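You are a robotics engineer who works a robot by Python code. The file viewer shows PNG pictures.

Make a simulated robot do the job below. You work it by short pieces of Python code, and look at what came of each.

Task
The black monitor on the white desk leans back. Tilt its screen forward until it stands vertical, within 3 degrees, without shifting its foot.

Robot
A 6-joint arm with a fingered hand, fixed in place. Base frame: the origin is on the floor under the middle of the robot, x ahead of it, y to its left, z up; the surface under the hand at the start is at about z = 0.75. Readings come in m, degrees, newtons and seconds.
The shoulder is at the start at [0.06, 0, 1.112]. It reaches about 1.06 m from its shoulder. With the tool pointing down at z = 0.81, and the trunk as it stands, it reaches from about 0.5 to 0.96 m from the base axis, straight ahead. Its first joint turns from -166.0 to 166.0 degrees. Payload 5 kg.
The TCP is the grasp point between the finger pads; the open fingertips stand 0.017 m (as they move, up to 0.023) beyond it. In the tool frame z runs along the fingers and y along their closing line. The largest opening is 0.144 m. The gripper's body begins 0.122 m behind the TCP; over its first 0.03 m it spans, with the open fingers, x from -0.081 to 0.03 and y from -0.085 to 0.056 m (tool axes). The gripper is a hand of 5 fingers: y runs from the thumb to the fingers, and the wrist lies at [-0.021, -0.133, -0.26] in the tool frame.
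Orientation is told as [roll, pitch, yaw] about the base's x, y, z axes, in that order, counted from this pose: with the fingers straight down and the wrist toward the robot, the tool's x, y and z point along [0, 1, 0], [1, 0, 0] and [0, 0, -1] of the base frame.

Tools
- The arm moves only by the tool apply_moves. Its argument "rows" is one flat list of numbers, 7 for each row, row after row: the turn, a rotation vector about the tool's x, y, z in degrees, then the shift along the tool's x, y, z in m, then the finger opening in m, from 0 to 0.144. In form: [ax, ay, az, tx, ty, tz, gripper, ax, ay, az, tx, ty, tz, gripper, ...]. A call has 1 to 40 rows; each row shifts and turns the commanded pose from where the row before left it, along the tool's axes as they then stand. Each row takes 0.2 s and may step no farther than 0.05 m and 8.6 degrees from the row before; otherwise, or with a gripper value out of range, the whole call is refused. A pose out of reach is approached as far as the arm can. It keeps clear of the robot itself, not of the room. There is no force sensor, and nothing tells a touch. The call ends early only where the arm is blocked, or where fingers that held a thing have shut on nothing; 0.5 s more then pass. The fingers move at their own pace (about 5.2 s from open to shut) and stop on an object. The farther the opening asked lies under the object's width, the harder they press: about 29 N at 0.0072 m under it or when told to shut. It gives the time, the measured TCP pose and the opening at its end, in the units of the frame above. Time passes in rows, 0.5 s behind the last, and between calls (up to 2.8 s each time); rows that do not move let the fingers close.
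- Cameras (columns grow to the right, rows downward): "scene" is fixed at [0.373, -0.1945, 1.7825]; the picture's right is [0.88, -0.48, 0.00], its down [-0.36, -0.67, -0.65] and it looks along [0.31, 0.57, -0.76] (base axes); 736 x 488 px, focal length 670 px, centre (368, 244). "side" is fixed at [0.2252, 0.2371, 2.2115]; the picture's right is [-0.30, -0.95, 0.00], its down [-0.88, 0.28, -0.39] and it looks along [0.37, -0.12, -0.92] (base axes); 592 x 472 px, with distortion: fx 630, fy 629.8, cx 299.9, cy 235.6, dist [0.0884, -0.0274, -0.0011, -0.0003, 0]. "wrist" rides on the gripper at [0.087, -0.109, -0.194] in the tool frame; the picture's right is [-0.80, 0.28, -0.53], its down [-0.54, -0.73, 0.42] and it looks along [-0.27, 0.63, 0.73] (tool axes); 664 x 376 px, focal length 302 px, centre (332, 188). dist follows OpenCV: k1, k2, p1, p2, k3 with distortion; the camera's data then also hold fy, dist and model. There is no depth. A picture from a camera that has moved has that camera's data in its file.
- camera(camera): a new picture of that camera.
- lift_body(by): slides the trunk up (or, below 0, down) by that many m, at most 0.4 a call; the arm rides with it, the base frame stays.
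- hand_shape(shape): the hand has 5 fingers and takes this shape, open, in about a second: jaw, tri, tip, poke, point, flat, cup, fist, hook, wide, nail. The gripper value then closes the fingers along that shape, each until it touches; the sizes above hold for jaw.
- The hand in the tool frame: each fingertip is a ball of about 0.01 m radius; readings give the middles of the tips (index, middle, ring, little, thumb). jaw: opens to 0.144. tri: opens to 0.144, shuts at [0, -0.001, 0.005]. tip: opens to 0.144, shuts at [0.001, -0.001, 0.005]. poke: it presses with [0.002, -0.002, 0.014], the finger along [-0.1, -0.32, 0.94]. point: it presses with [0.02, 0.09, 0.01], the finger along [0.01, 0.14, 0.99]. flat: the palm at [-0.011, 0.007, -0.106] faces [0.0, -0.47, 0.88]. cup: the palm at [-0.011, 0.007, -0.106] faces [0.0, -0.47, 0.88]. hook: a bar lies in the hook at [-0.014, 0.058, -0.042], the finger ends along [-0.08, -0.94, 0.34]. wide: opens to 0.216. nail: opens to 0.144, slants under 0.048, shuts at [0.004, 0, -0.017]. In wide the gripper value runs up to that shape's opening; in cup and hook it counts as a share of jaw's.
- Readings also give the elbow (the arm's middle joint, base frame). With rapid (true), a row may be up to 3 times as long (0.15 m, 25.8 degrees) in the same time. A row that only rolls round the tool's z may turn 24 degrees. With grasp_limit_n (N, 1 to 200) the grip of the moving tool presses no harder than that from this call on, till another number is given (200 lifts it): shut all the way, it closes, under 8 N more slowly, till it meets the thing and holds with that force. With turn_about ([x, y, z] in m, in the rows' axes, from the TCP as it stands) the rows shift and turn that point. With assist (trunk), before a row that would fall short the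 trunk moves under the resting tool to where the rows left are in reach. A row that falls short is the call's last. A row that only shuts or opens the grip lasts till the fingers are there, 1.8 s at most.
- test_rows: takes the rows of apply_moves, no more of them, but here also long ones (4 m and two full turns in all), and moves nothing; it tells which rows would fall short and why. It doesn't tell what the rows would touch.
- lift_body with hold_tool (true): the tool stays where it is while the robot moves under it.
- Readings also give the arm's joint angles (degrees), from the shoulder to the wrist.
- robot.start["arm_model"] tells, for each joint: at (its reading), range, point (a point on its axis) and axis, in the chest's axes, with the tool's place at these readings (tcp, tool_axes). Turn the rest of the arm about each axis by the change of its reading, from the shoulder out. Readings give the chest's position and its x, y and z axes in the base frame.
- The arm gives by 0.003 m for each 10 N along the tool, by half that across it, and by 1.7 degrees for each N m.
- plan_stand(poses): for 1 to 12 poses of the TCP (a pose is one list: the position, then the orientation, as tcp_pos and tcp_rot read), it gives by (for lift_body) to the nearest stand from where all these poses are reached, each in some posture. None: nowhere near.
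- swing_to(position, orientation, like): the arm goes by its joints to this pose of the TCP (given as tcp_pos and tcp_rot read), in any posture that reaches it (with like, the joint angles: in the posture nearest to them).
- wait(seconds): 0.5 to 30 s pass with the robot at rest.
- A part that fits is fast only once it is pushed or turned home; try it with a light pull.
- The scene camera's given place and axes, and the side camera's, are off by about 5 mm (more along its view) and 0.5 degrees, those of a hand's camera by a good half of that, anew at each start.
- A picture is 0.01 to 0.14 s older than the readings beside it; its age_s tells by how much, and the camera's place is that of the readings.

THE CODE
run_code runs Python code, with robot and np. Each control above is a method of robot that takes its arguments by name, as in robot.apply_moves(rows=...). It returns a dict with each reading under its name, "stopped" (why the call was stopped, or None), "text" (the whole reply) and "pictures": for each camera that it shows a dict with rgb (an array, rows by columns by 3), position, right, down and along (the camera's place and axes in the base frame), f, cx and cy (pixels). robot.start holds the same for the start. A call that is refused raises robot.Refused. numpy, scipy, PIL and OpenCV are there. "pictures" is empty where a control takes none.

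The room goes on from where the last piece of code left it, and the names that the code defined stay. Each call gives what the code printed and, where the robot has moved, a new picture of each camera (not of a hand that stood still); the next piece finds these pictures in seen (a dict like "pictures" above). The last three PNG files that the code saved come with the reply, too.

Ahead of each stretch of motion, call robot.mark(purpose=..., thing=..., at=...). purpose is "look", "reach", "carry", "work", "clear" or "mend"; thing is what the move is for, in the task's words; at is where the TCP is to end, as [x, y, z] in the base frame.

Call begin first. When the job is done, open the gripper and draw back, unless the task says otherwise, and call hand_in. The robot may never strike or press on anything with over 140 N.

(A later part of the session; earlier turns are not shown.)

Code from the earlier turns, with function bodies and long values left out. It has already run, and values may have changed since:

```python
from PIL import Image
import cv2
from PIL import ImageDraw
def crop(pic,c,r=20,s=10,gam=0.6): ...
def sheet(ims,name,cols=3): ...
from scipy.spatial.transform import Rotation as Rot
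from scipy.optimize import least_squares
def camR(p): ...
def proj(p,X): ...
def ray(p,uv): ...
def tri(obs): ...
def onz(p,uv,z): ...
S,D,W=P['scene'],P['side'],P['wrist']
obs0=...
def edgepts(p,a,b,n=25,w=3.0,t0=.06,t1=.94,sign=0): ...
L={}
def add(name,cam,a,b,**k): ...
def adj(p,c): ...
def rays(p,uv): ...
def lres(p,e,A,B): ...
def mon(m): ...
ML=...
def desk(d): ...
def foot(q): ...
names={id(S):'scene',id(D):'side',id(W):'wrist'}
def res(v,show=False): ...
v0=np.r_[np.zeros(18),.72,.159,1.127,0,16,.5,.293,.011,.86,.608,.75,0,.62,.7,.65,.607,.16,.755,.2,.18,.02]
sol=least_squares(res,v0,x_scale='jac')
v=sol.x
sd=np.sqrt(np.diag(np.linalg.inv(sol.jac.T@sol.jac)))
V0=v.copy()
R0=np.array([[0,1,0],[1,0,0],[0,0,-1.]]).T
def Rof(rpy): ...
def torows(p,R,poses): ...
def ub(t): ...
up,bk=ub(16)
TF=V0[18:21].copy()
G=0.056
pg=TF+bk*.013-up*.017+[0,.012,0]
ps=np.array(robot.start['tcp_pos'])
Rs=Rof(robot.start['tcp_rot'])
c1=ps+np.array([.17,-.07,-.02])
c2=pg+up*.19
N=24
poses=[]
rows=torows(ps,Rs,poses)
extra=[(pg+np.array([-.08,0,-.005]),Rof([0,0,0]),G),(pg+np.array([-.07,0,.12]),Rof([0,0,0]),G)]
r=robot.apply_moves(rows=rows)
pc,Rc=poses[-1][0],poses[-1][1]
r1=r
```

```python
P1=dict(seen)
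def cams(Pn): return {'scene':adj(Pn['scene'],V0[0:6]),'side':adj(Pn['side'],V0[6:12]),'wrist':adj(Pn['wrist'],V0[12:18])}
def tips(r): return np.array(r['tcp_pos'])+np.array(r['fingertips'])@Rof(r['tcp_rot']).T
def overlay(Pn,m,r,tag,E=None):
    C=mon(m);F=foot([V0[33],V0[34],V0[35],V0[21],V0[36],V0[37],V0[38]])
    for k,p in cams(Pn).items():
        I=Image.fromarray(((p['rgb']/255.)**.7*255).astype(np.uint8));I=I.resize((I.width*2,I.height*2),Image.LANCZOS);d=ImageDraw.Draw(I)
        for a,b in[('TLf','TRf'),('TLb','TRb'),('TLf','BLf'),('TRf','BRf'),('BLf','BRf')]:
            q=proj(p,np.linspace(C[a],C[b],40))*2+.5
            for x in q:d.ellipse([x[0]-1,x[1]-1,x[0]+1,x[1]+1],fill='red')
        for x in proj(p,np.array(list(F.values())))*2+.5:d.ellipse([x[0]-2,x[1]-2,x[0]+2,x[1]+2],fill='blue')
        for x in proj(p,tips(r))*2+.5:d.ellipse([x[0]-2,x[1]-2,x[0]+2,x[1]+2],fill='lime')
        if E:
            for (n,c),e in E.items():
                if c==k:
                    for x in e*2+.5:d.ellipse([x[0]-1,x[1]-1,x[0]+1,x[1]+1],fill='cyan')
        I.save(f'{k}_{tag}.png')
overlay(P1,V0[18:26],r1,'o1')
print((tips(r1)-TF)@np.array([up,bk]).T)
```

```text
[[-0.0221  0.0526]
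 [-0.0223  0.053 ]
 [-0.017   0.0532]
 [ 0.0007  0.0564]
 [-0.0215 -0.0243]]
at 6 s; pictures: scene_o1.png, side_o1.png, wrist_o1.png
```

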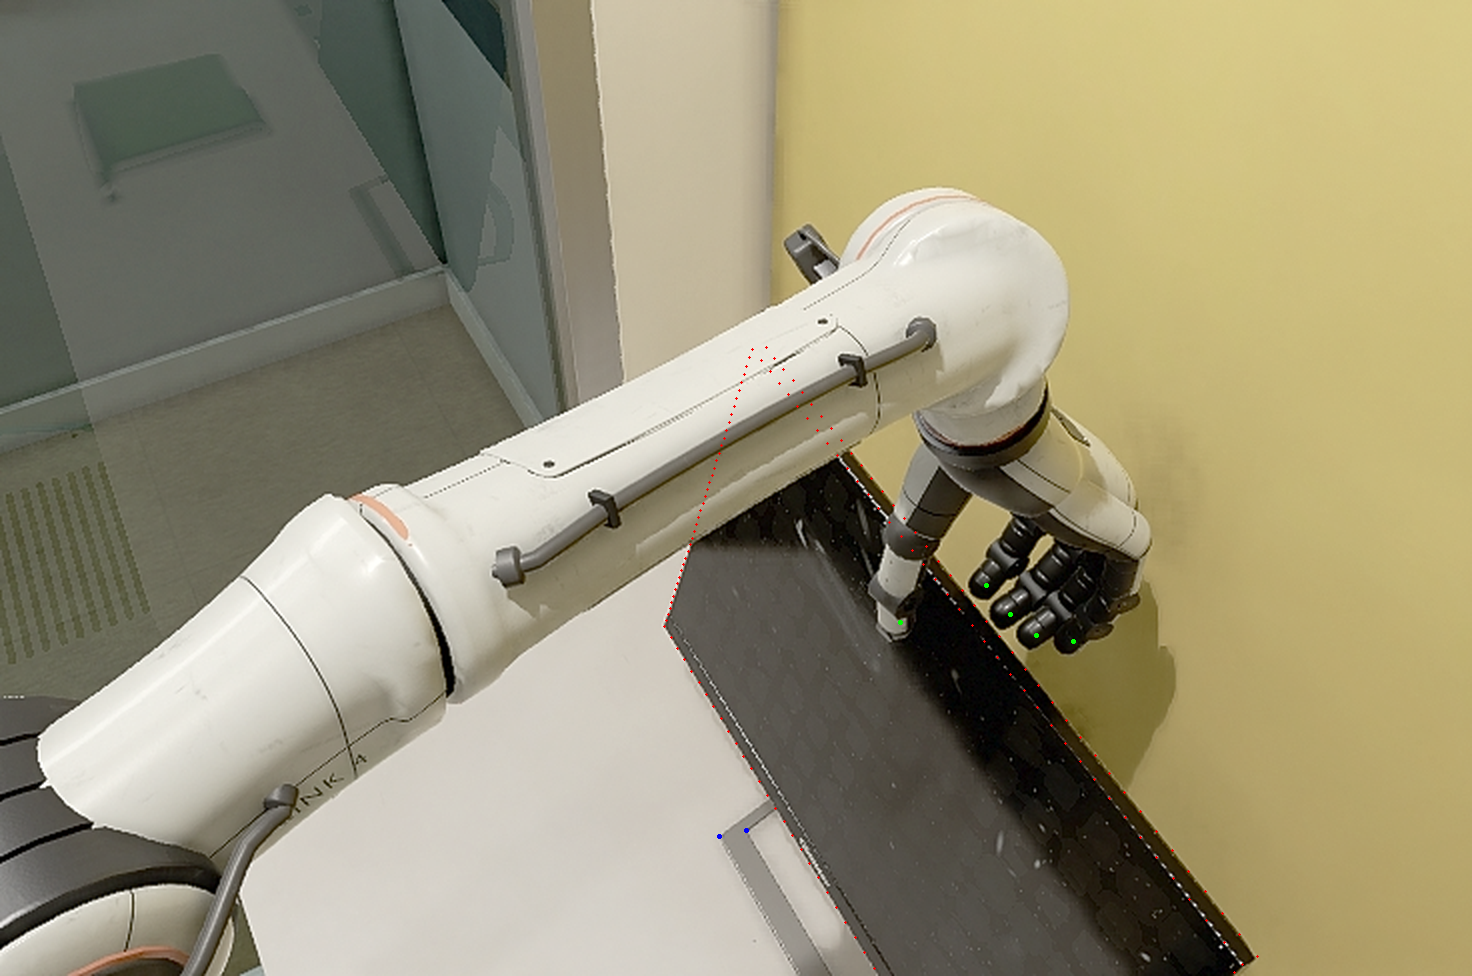

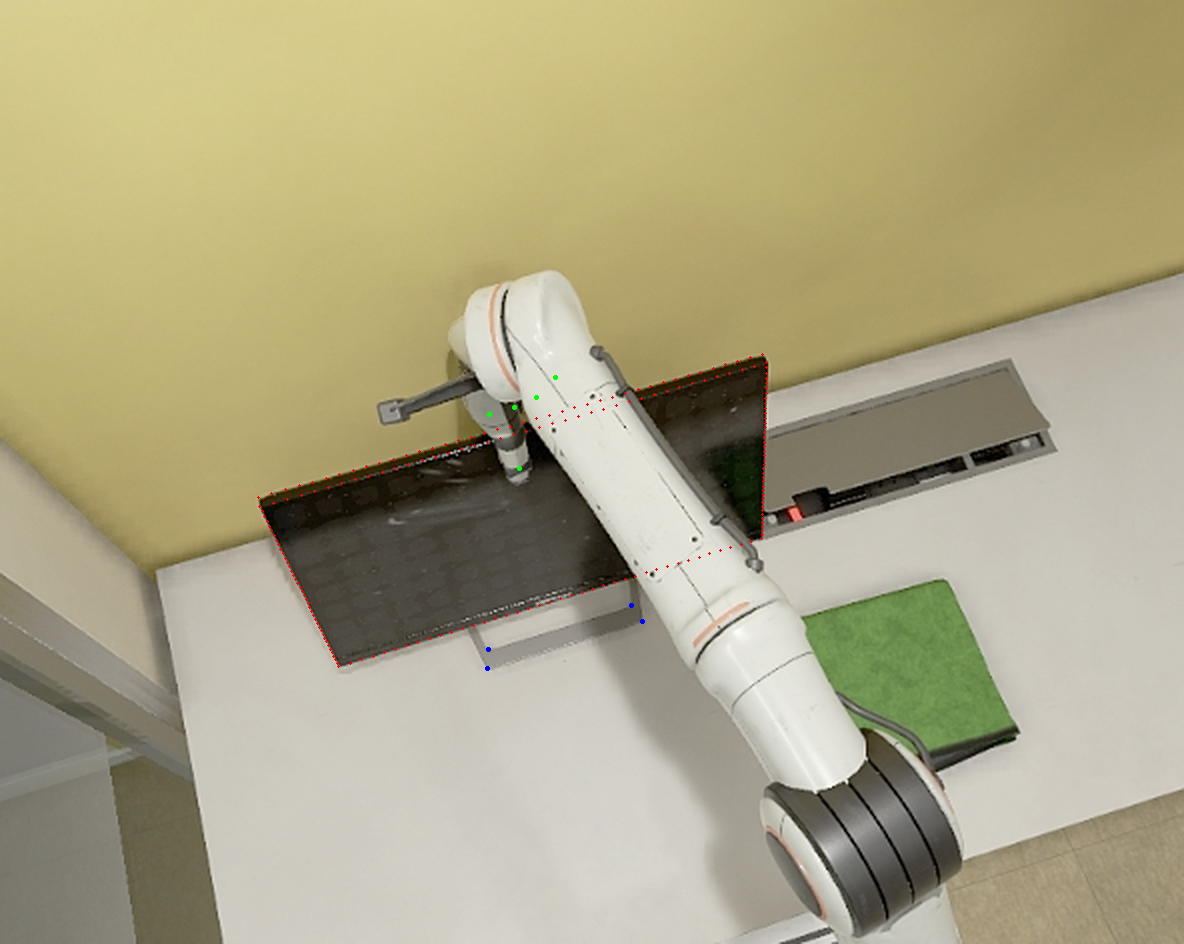

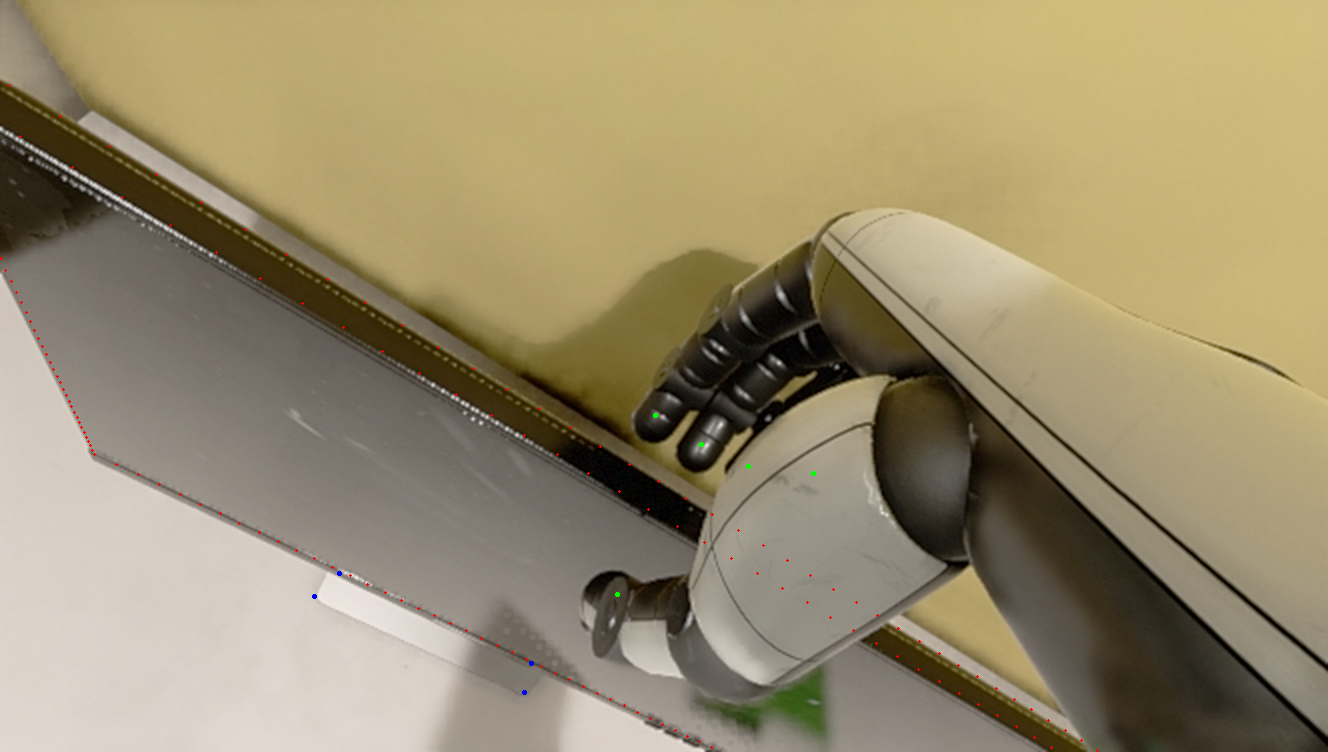

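```python
ft=np.array([0,.0385,.0053])
def pose_at(t,H,hu,hb,u,b):
    U,B=ub(t); ball=H+U*(u-hu)+B*(b-hb); Q=Rof([0,t,0]); q=ball-Q@ft; q[1]=pg[1]
    return q,Q,G
hu,hb=-.16,.04
H=TF+up*hu+bk*hb
b0=(pc+Rc@ft-TF)@bk; u0=(pc+Rc@ft-TF)@up; print(b0,u0)
bc=.0205
poses=[pose_at(16,H,hu,hb,u0,b0+(bc-b0)*s) for s in (.12,.36,.6,.78,.9,1)]
poses+=[pose_at(16-8*s,H,hu,hb,u0-.002*s,bc) for s in np.linspace(0,1,8)[1:]]
robot.mark(purpose="work",thing="tilt the black monitor's screen forward",at=[float(x) for x in poses[-1][0]])
r=robot.apply_moves(rows=torows(pc,Rc,poses));print(r['text'],poses[-1][0])
pc,Rc=poses[-1][:2];r2=r
```

```text
0.05150000000000006 -0.022300000000000188
clock: 9.0
tcp_pos: [0.6767, 0.1712, 1.1072]
tcp_rot: [0.0, 7.7, 0.1]
width: 0.0551
shape: jaw
fingertips: [[0.0085, 0.0366, 0.0052], [-0.0153, 0.0372, 0.006], [-0.0387, 0.0381, -0.0001], [-0.0607, 0.0422, -0.0178], [-0.0002, -0.0386, 0.0044]]
joint angles: [-15.9, 15.4, 0.0, 88.3, -25.3, 56.6, 5.7]
elbow: [0.1862, 0.0348, 1.4425]
joints allow a turn about the tool's z of: [90.0, -110.0]
trunk travel left (down, up): [-0.521, 0.069]
chest position: [0.0016, 0.0012, 1.1123]
chest axes: [[1.0, 0.0001, -0.0016], [-0.0001, 1.0, -0.0009], [0.0016, 0.0009, 1.0]] [0.6756 0.1711 1.1074]
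at 9 s; pictures: scene, wrist, side
```

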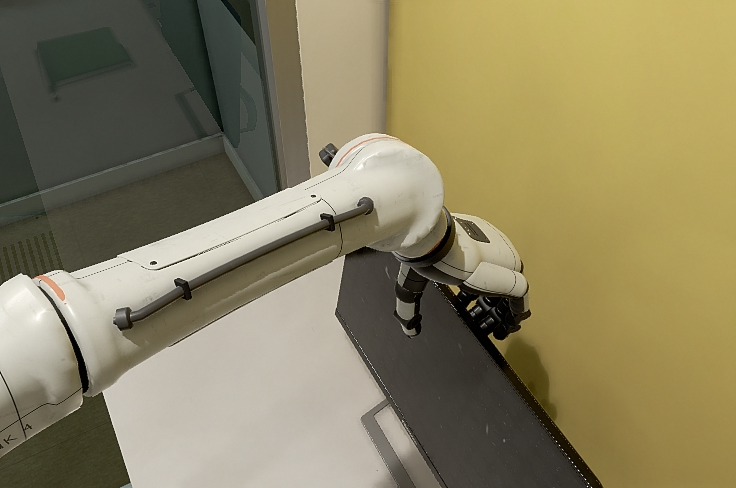

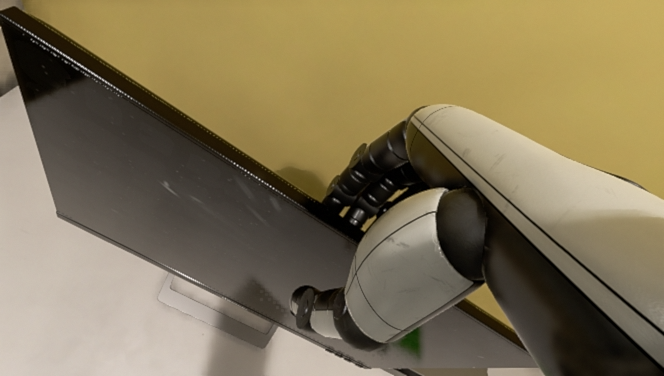

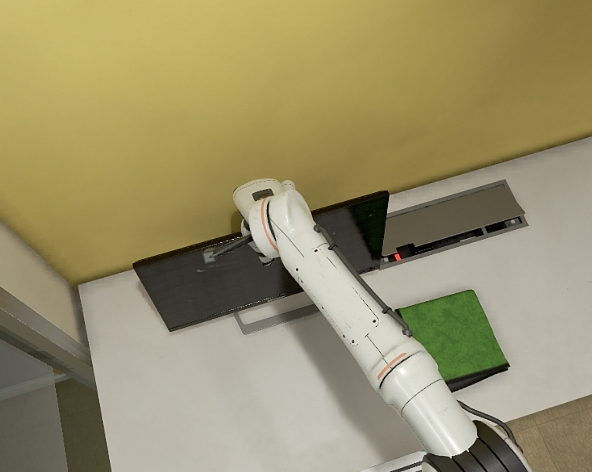

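```python
P2=dict(seen)
def fitmon(Pn,segs,m0,ws=(5,2.5,1.5)):
    cm=cams(Pn);m=np.array(m0,float)
    for w in ws:
        C=mon(m);E={}
        for n,c,t0,t1 in segs:
            A,B=C[ML[n][0]],C[ML[n][1]]
            a,b=proj(cm[c],np.array([A+(B-A)*t0,A+(B-A)*t1]))
            sg={'left':1,'right':-1,'topb':-1,'topb2':-1,'bot':1,'bot2':1}[n]
            E[(n,c)]=edgepts(cm[c],a,b,n=16,w=w,t0=0,t1=1,sign=sg)[0]
        def f(x):
            C=mon(np.r_[x,m[5:]])
            return np.concatenate([lres(cm[c],e,C[ML[n][0]],C[ML[n][1]]) for (n,c),e in E.items()])
        s=least_squares(f,m[:5],x_scale='jac',loss='soft_l1',f_scale=.3);m[:5]=s.x
    print(m,'rms',np.sqrt(np.mean(s.fun**2)))
    return m,E
segs=[('left','scene',.65,.95),('bot','scene',.03,.6),('topb','scene',.7,.95),('left','side',.1,.9),('right','side',.1,.7),('topb','side',.03,.35),('topb2','side',.75,.97),('bot','side',.03,.55)]
m0=V0[18:26].copy();m0[0]-=.023;m0[4]=11
m2,E2=fitmon(P2,segs,m0)
m1,E1=fitmon(P1,[('left','scene',.75,.95)]+segs[1:5]+[('topb','side',.03,.35),('topb2','side',.8,.97),('bot','side',.03,.55)],V0[18:26])
def hinge(ma,mb):
    A=np.array(ub(ma[4]))[:,[0,2]].T;B=np.array(ub(mb[4]))[:,[0,2]].T
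    return np.linalg.solve(A-B,(mb-ma)[[0,2]])
print('hinge',hinge(m1,m2))
def footcheck(Pa,Pb):
    for c,a,b in [('scene',(362,422),(396,484)),('scene',(363,414.5),(381,401)),('side',(246,333.5),(300,317)),('side',(236.5,318),(242,331))]:
        o=[]
        for Pn in(Pa,Pb):
            e,s=edgepts(Pn[c],a,b,n=12,w=2);d=np.subtract(b,a)/np.linalg.norm(np.subtract(b,a));o.append(np.median((e-a)@[-d[1],d[0]]))
        print(c,np.round(o,2))
footcheck(P1,P2)
overlay(P2,m2,r2,'o2',E2)
print((tips(r2)-m2[:3])@np.array(ub(m2[4])).T)
```

```text
[0.6908 0.1591 1.1248 0.0531 9.4849 0.4981 0.296  0.0116] rms 0.155764945196123
[ 0.7194  0.1592  1.124   0.0591 16.1227  0.4981  0.296   0.0116] rms 0.15950961015591672
hinge [-0.2432  0.0479]
scene [0.55 0.55]
scene [0.2 0.2]
side [0.55 0.5 ]
side [1. 1.]
[[-0.0237  0.0258]
 [-0.0245  0.0264]
 [-0.0184  0.0272]
 [-0.0006  0.0308]
 [-0.0253 -0.0494]]
at 9 s; pictures: scene_o2.png, side_o2.png, wrist_o2.png
```

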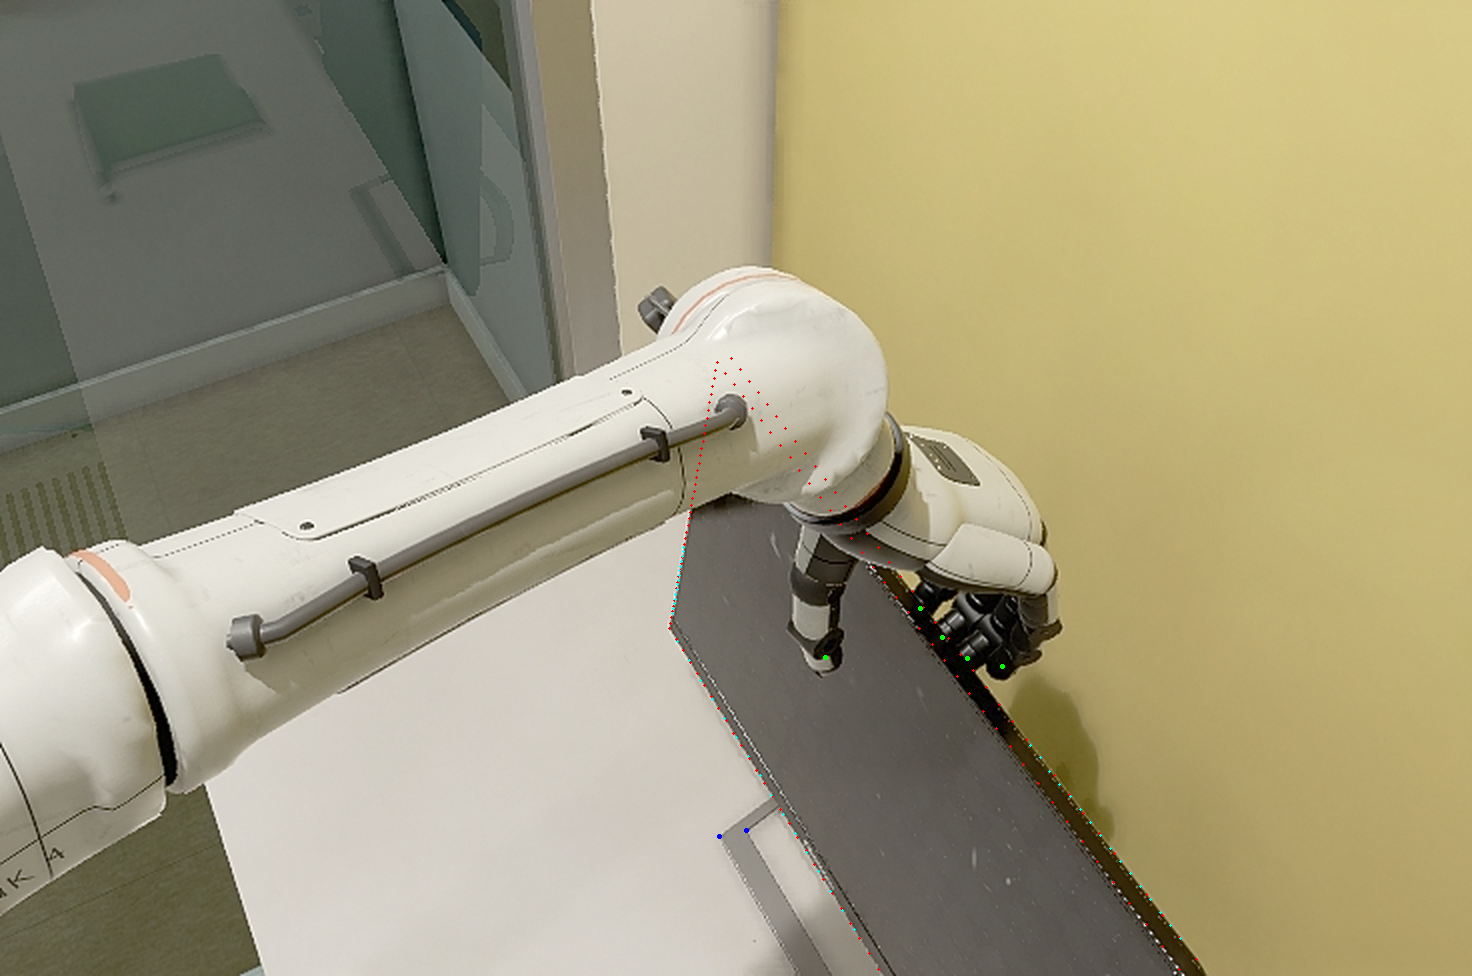

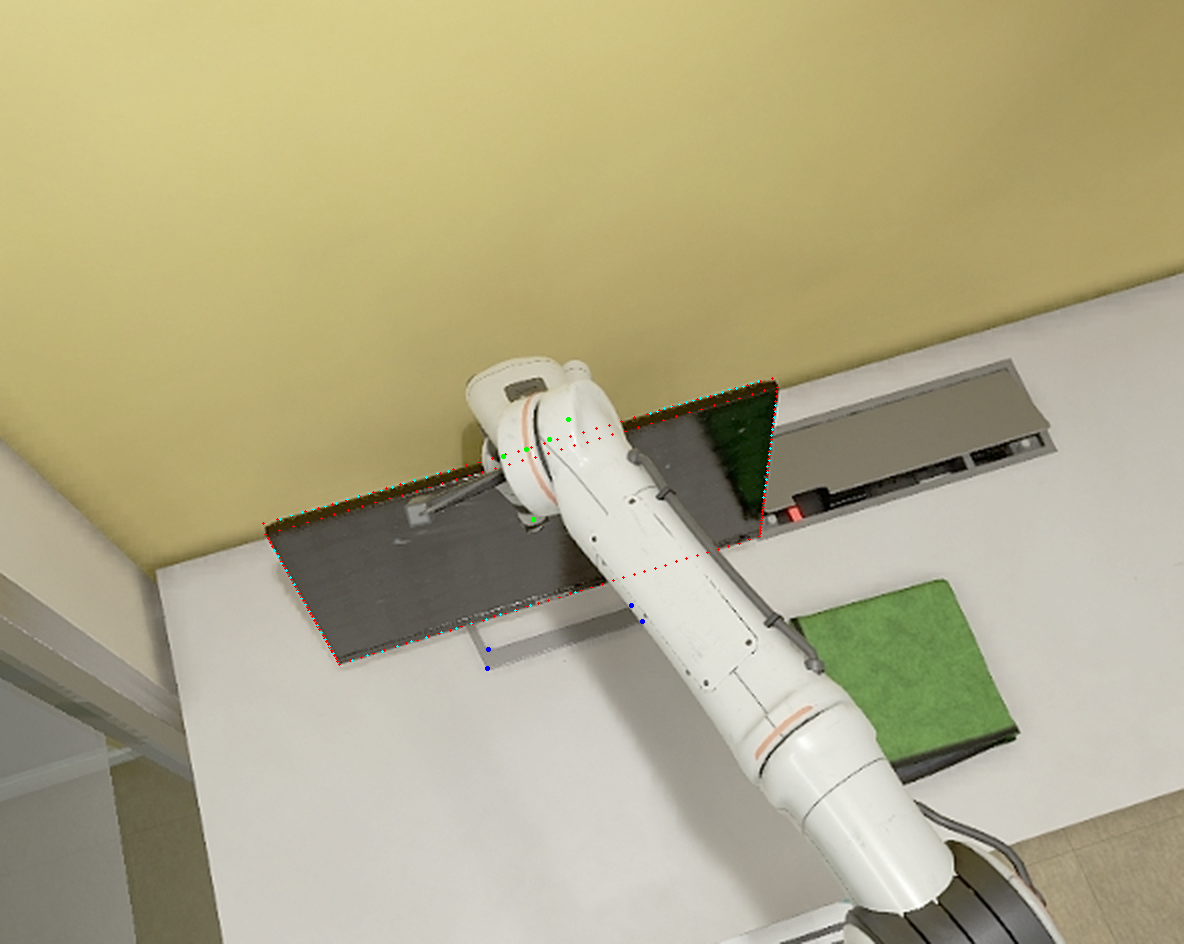

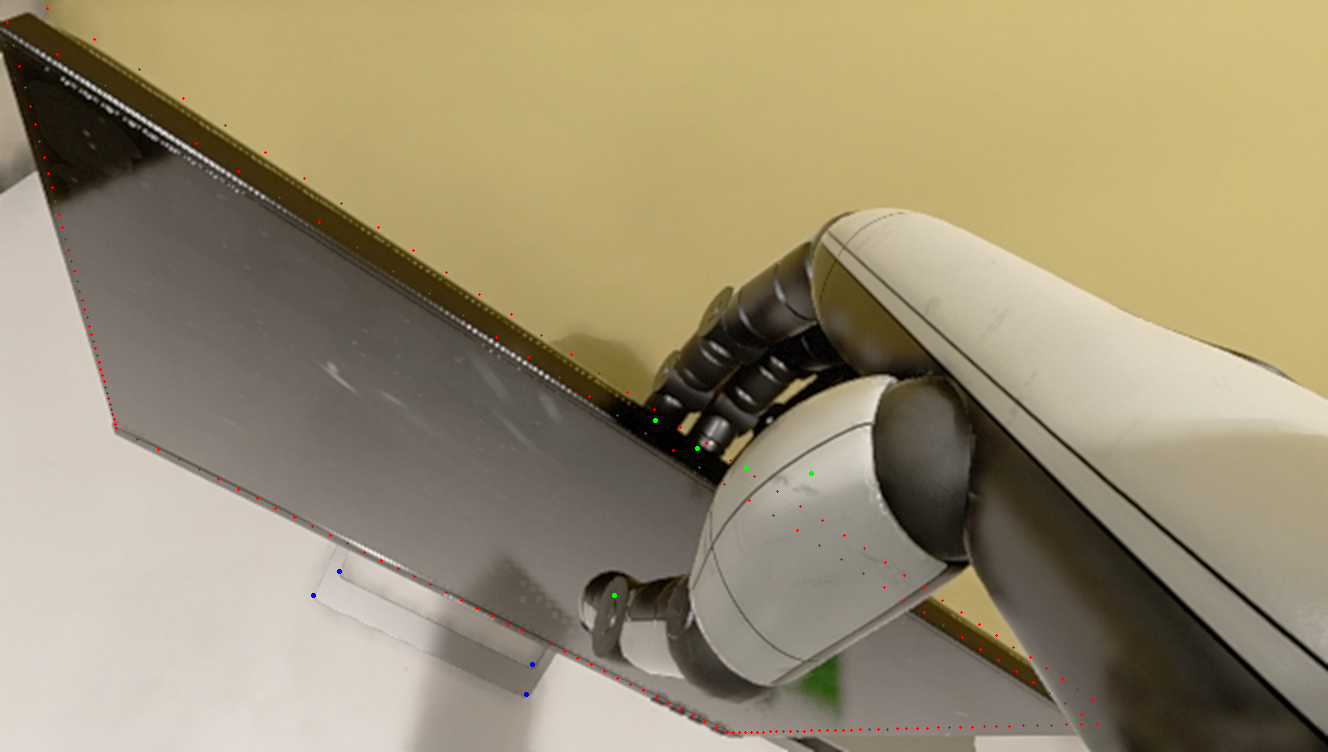

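```python
ims=[]
for c,cen in[('scene',(378,415)),('scene',(198,112)),('side',(250,322))]:
    a,b=P1[c],P2[c]
    df=dict(rgb=np.clip(128+4*(a['rgb'].astype(int)-b['rgb']),0,255).astype(np.uint8))
    ims+=[crop(a,cen,30,6,.8),crop(b,cen,30,6,.8),crop(df,cen,30,6,1)]
sheet(ims,'f.png')
```

```text
at 9 s; pictures: f.png
```

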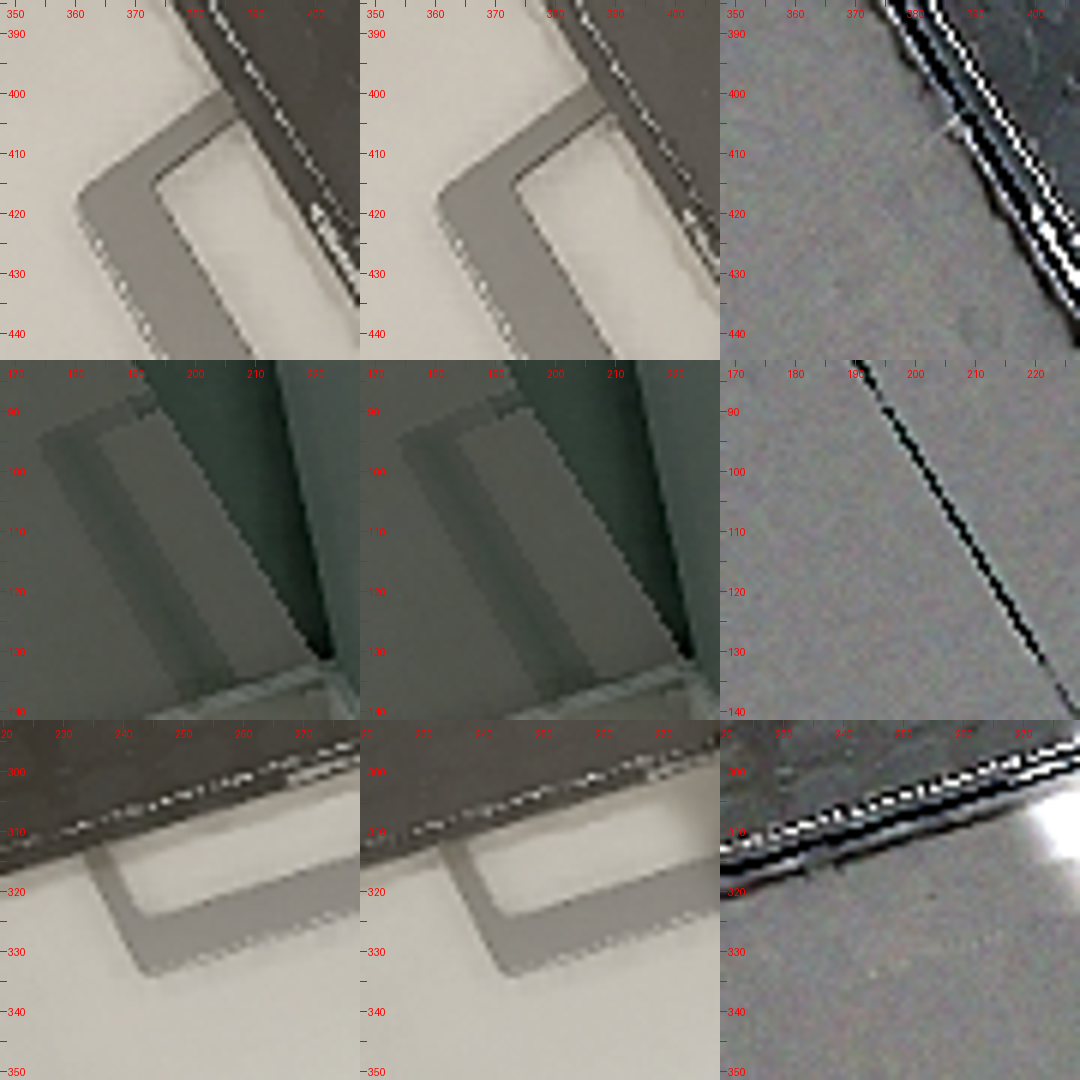

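```python
hu,hb=hinge(m1,m2);U,B=ub(m2[4]);H=m2[:3]+U*hu+B*hb
ball=pc+Rc@ft;u2=(ball-m2[:3])@U;b2=(ball-m2[:3])@B
poses=[]
for k in np.linspace(0,1,13)[1:]:
    s=.5*k+.5*k*k*(3-2*k)
    U,B=ub(m2[4]+(0.1-m2[4])*s);Q=Rof([0,8*(1-s),0])
    q=H+U*(u2-.0015*s-hu)+B*(b2-hb)-Q@ft;q[1]=pg[1];poses.append((q,Q,G))
robot.mark(purpose="work",thing="tilt the black monitor's screen to vertical",at=[float(x) for x in poses[-1][0]])
r=robot.apply_moves(rows=torows(pc,Rc,poses));print(r['text'],poses[-1][0])
pc,Rc=poses[-1][:2];r3=r
```

```text
clock: 11.9
tcp_pos: [0.6392, 0.1698, 1.0997]
tcp_rot: [-0.1, 0.2, 0.2]
width: 0.0552
shape: jaw
fingertips: [[0.0096, 0.0378, 0.0066], [-0.0157, 0.0381, 0.0057], [-0.0392, 0.0381, -0.0003], [-0.0607, 0.0422, -0.0178], [-0.0002, -0.0386, 0.0044]]
joint angles: [-18.4, 5.0, 0.0, 104.5, -29.6, 42.3, 19.1]
elbow: [0.126, 0.0249, 1.4623]
joints allow a turn about the tool's z of: [120.0, -130.0]
trunk travel left (down, up): [-0.521, 0.069]
chest position: [0.0012, 0.0011, 1.1123]
chest axes: [[1.0, 0.0, -0.0012], [0.0, 1.0, -0.0008], [0.0012, 0.0008, 1.0]] [0.6384 0.1711 1.1001]
at 12 s; pictures: scene, wrist, side
```

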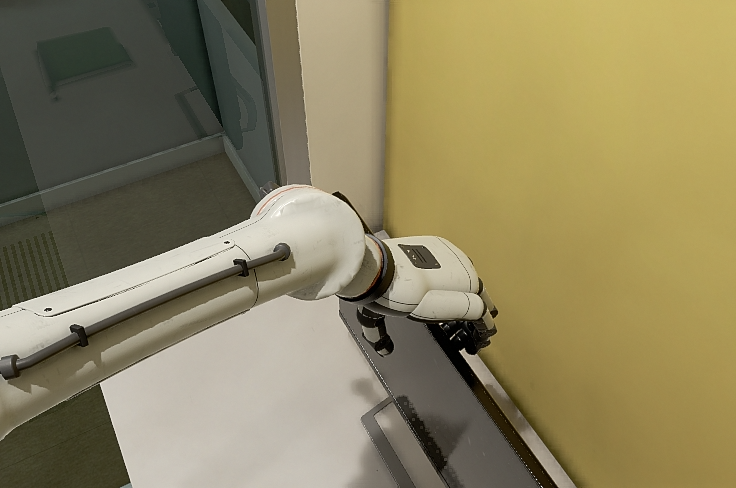

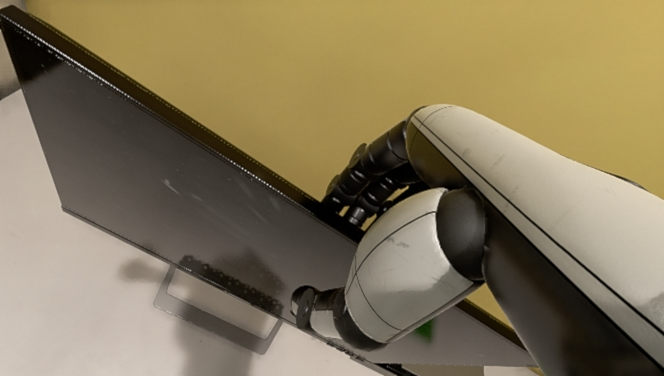

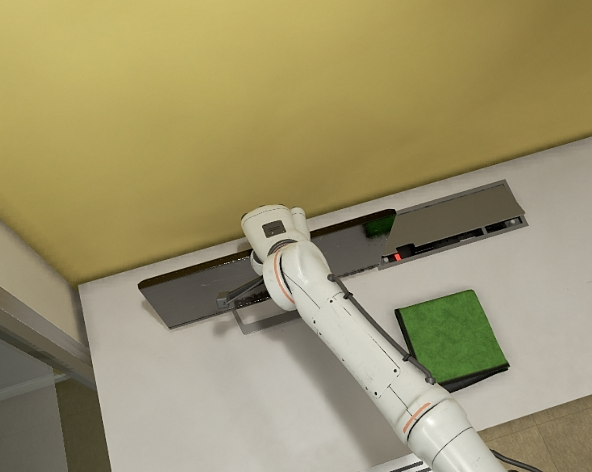

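```python
P3=dict(seen)
U,B=ub(0.1);m0=m2.copy();m0[:3]=H-U*hu-B*hb;m0[4]=.1;print(m0)
segs3=[('bot','scene',.03,.6),('topb','scene',.7,.92),('left','side',.1,.9),('right','side',.1,.7),('topb','side',.03,.35),('topb2','side',.75,.97),('bot','side',.03,.25),('bot2','side',.85,.97)]
m3,E3=fitmon(P3,segs3,m0,ws=(3,2,1.5))
print(hinge(m1,m3));footcheck(P1,P3)
overlay(P3,m3,r3,'o3',E3)
print((tips(r3)-m3[:3])@np.array(ub(m3[4])).T)
```

```text
[0.6505 0.1591 1.1203 0.0531 0.1    0.4981 0.296  0.0116]
[0.6498 0.1588 1.1245 0.0544 0.1992 0.4981 0.296  0.0116] rms 0.277405231326906
[-0.2491  0.0338]
scene [0.55 0.15]
scene [0.2 0.1]
side [0.55 0.4 ]
side [1.   0.95]
[[-0.0314  0.0272]
 [-0.0305  0.0276]
 [-0.0245  0.0277]
 [-0.0069  0.0319]
 [-0.0292 -0.0491]]
at 12 s; pictures: scene_o3.png, side_o3.png, wrist_o3.png
```

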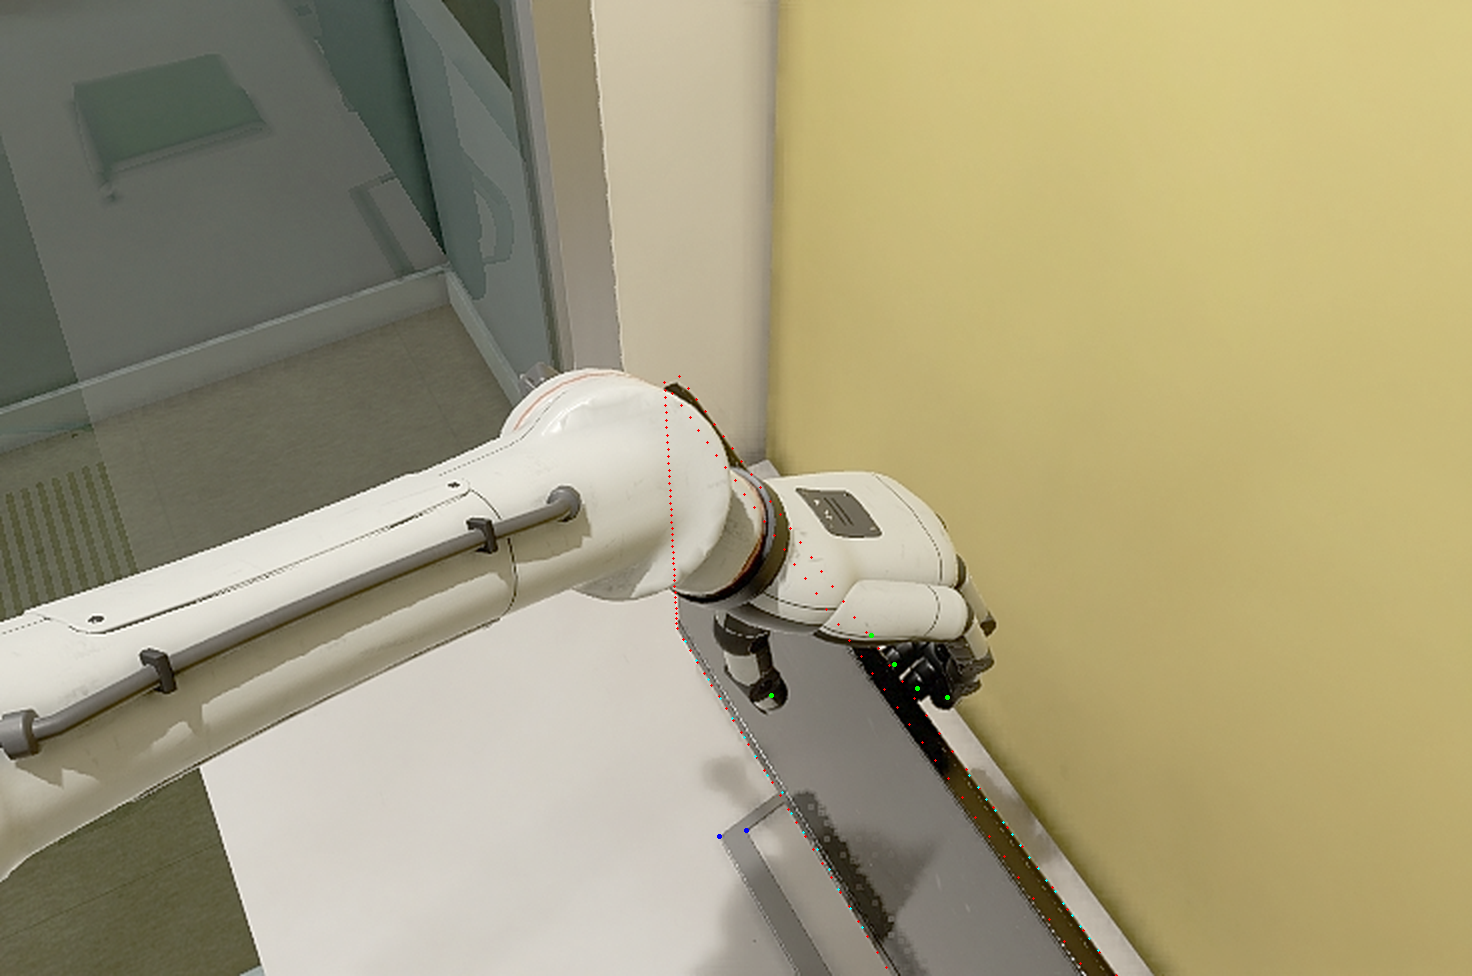

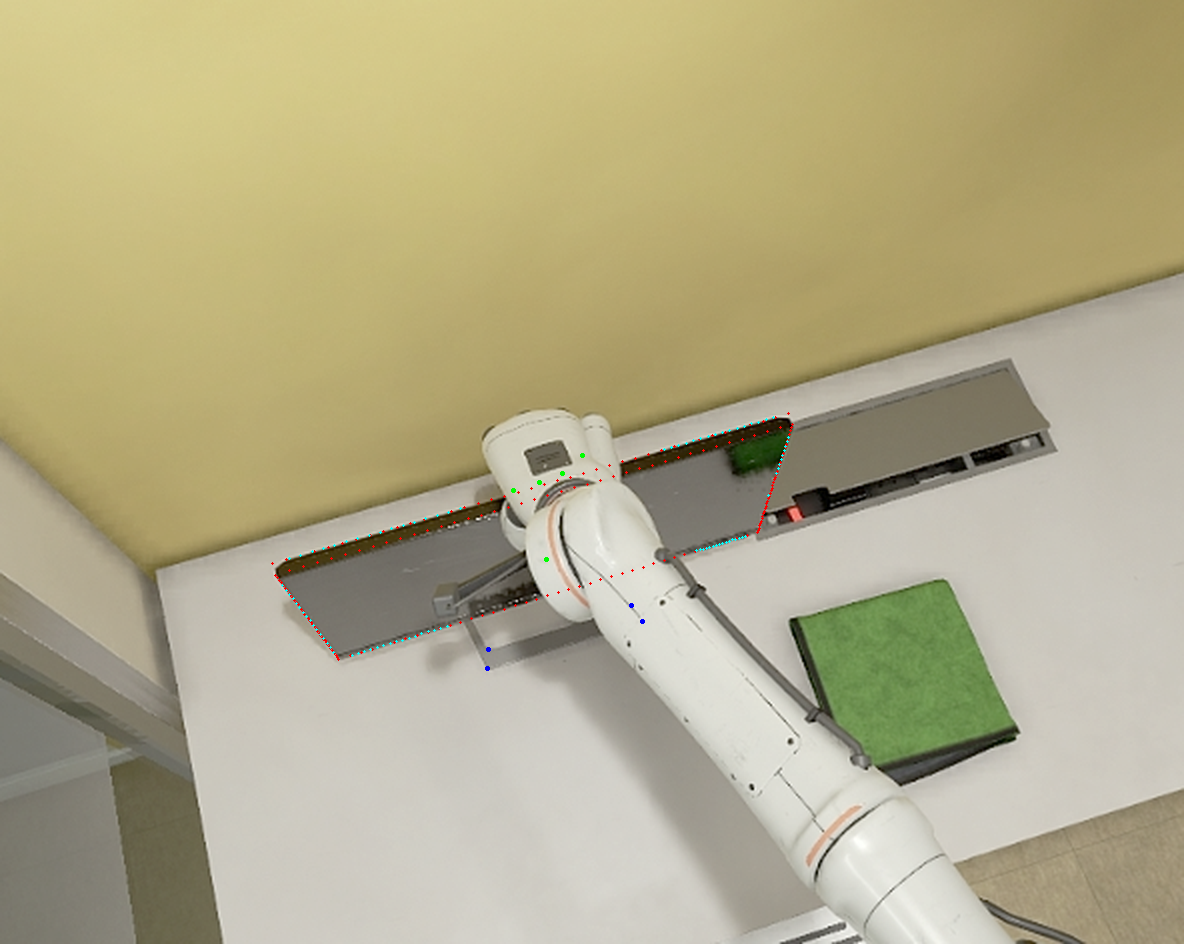

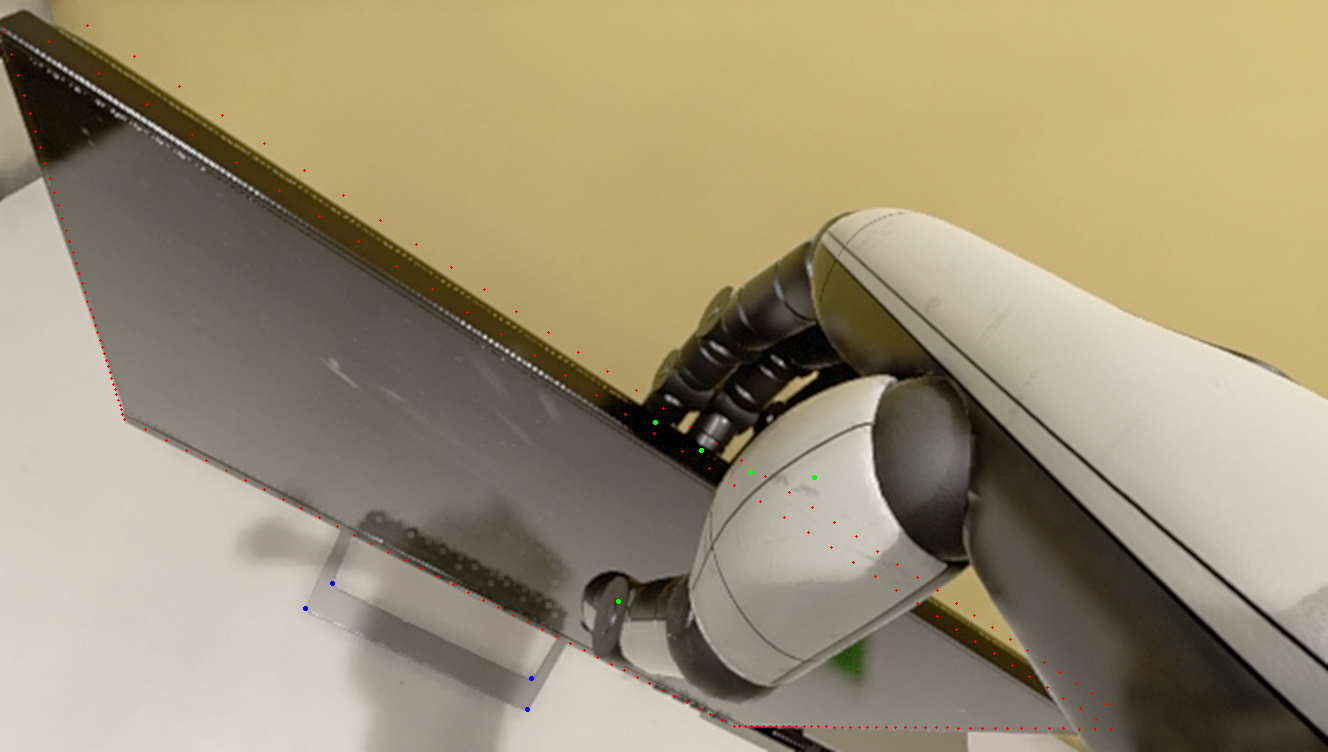

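```python
segs3b=[('bot','scene',.03,.6),('left','side',.1,.9),('right','side',.1,.7),('bot','side',.03,.25),('bot2','side',.85,.97),('left','wrist',.3,.95),('bot','wrist',.03,.3),('left','scene',.9,.97)]
m0=m3.copy();m0[0]-=.003;m0[4]=-.6;m0[2]-=.002
m3b,E3=fitmon(P3,segs3b,m0,ws=(3,2,1.5))
m2b,_=fitmon(P2,segs3b[:4]+segs3b[5:7]+[('left','scene',.65,.95)],m2,ws=(3,2,1.5))
print(hinge(m1,m3b),hinge(m1,m2b))
overlay(P3,m3b,r3,'o3',E3)
ims=[]
for c,cen in[('scene',(378,415)),('side',(250,322))]:
    a,b=P1[c],P3[c]
    df=dict(rgb=np.clip(128+4*(a['rgb'].astype(int)-b['rgb']),0,255).astype(np.uint8))
    ims+=[crop(a,cen,30,6,.8),crop(b,cen,30,6,.8),crop(df,cen,30,6,1)]
sheet(ims,'f.png')
```

```text
[ 0.6475  0.1586  1.1178  0.2215 -0.5729  0.4981  0.296   0.0116] rms 0.37533864995613797
[0.6886 0.1586 1.1263 0.4097 9.1007 0.4981 0.296  0.0116] rms 0.6788932540194743
[-0.2427  0.0544] [-0.2498  0.0363]
at 12 s; pictures: side_o3.png, wrist_o3.png, f.png
```

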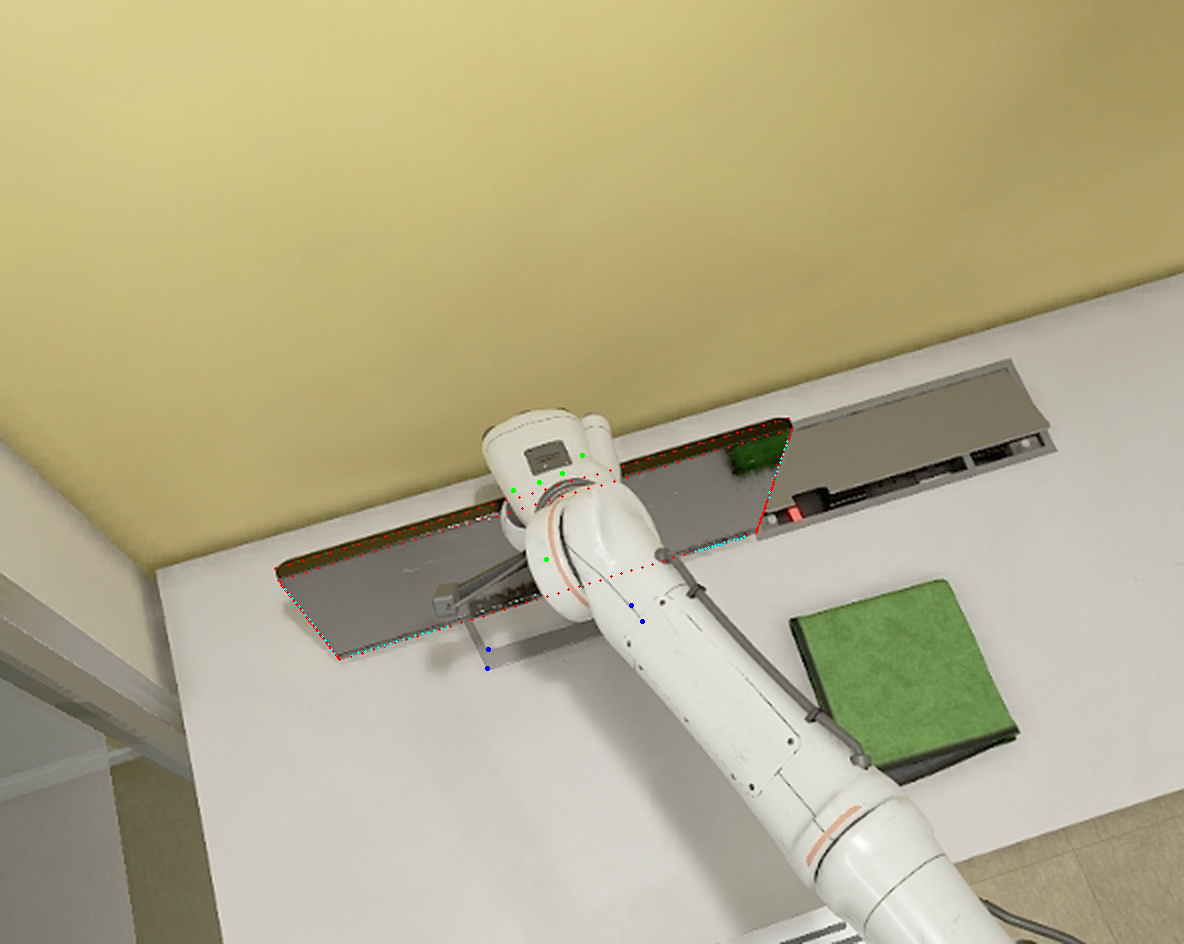

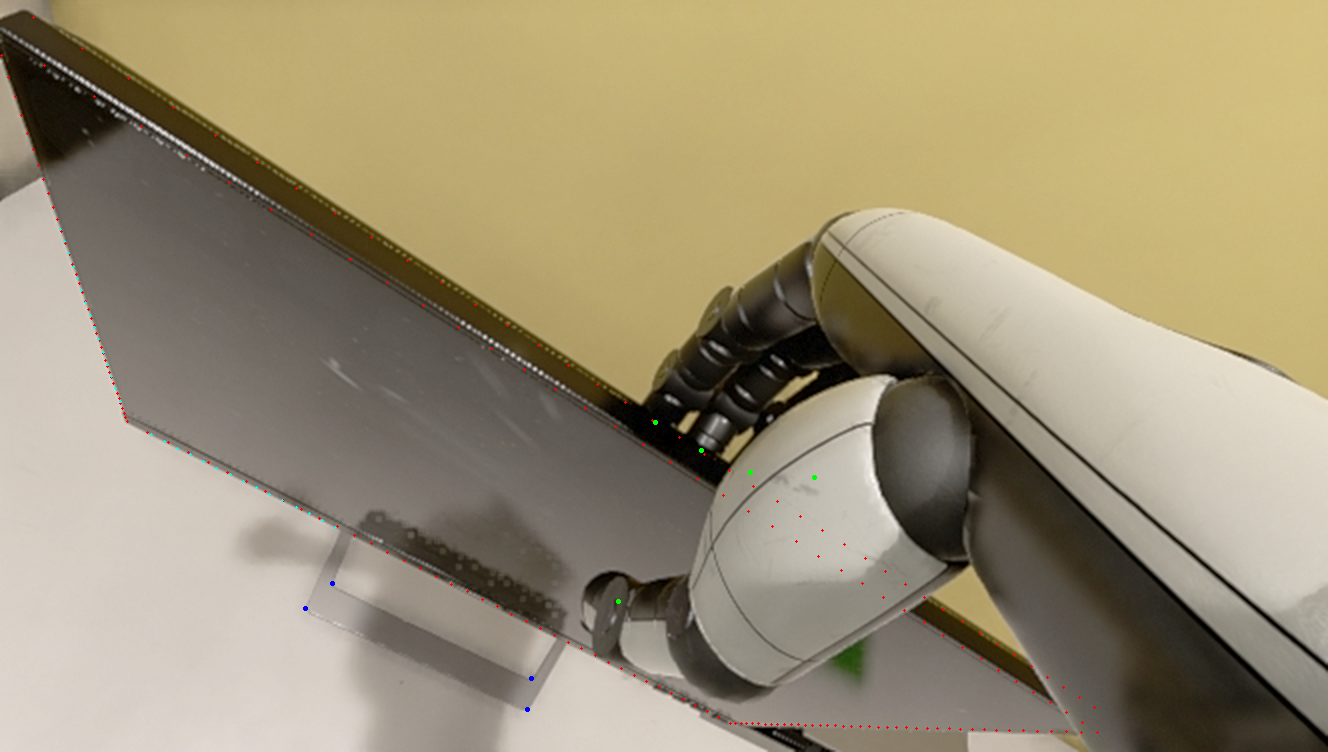

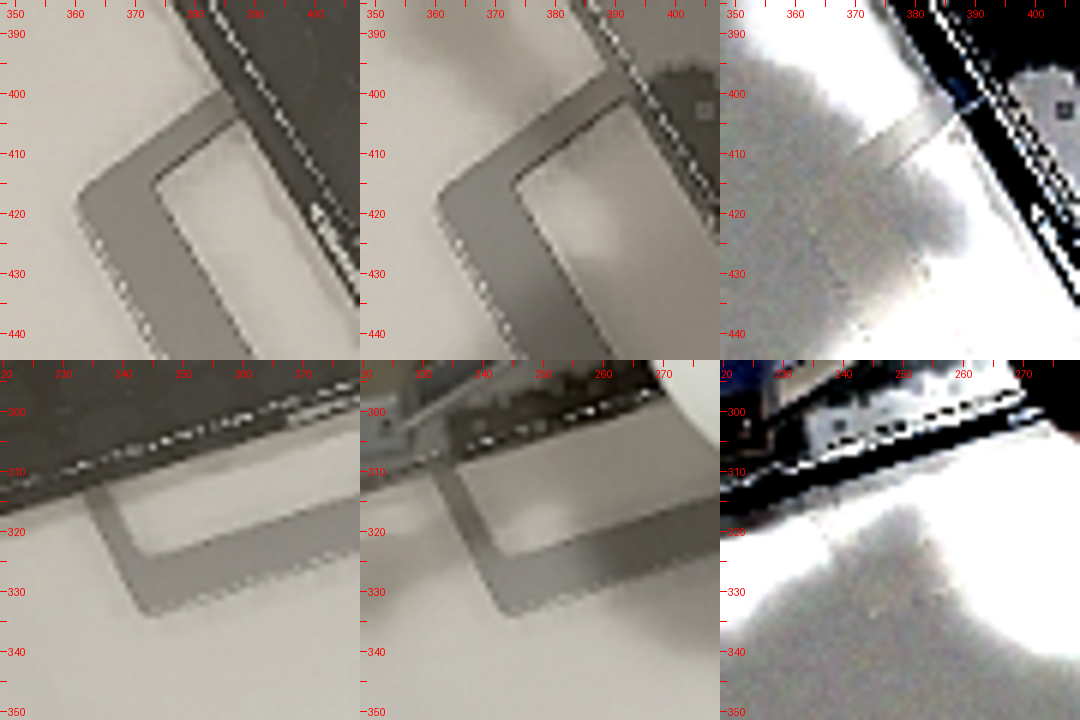

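```python
pe=np.array([.51,.22,1.30]);c1=pc+[.035,0,.03];c2=pc+[.02,0,.19]
N=18;poses=[]
for i in range(1,N+1):
    u=i/N; s=u*u*(3-2*u)
    q=(1-s)**3*pc+3*(1-s)**2*s*c1+3*(1-s)*s*s*c2+s**3*pe
    poses.append((q,Rc,min(.1435,G+(.1435-G)*i/16)))
rows=torows(pc,Rc,poses)
assert all(q[0]>=pc[0] or q[2]>1.19 for q,_,_ in poses)
t=robot.test_rows(rows=rows)['text'];print(t)
if t.startswith('every'):
    robot.mark(purpose="clear",thing="the black monitor's screen",at=[float(x) for x in pe])
    r=robot.apply_moves(rows=rows);print(r['text']);pc=pe;r4=r
```

```text
every row is in reach
fingertips at the last pose, as now bent (base frame): [[0.549, 0.229, 1.293], [0.549, 0.204, 1.293], [0.55, 0.181, 1.299], [0.553, 0.158, 1.316], [0.472, 0.22, 1.295]]
clock: 16.6
tcp_pos: [0.5117, 0.2182, 1.3001]
tcp_rot: [-0.1, 0.3, 0.1]
width: 0.1379
shape: jaw
fingertips: [[0.0085, 0.081, 0.0047], [-0.0162, 0.0818, 0.0058], [-0.0386, 0.0823, 0.0008], [-0.0614, 0.0798, -0.0256], [0.0003, -0.0818, 0.0032]]
joint angles: [-31.7, -10.5, 0.0, 92.7, -42.4, 78.8, 12.2]
elbow: [0.0386, -0.0152, 1.4673]
joints allow a turn about the tool's z of: [80.0, -120.0]
trunk travel left (down, up): [-0.521, 0.069]
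chest position: [0.0005, -0.0001, 1.1115]
chest axes: [[1.0, 0.0, -0.0005], [0.0, 1.0, -0.0008], [0.0005, 0.0008, 1.0]]
at 17 s; pictures: scene, wrist, side
```

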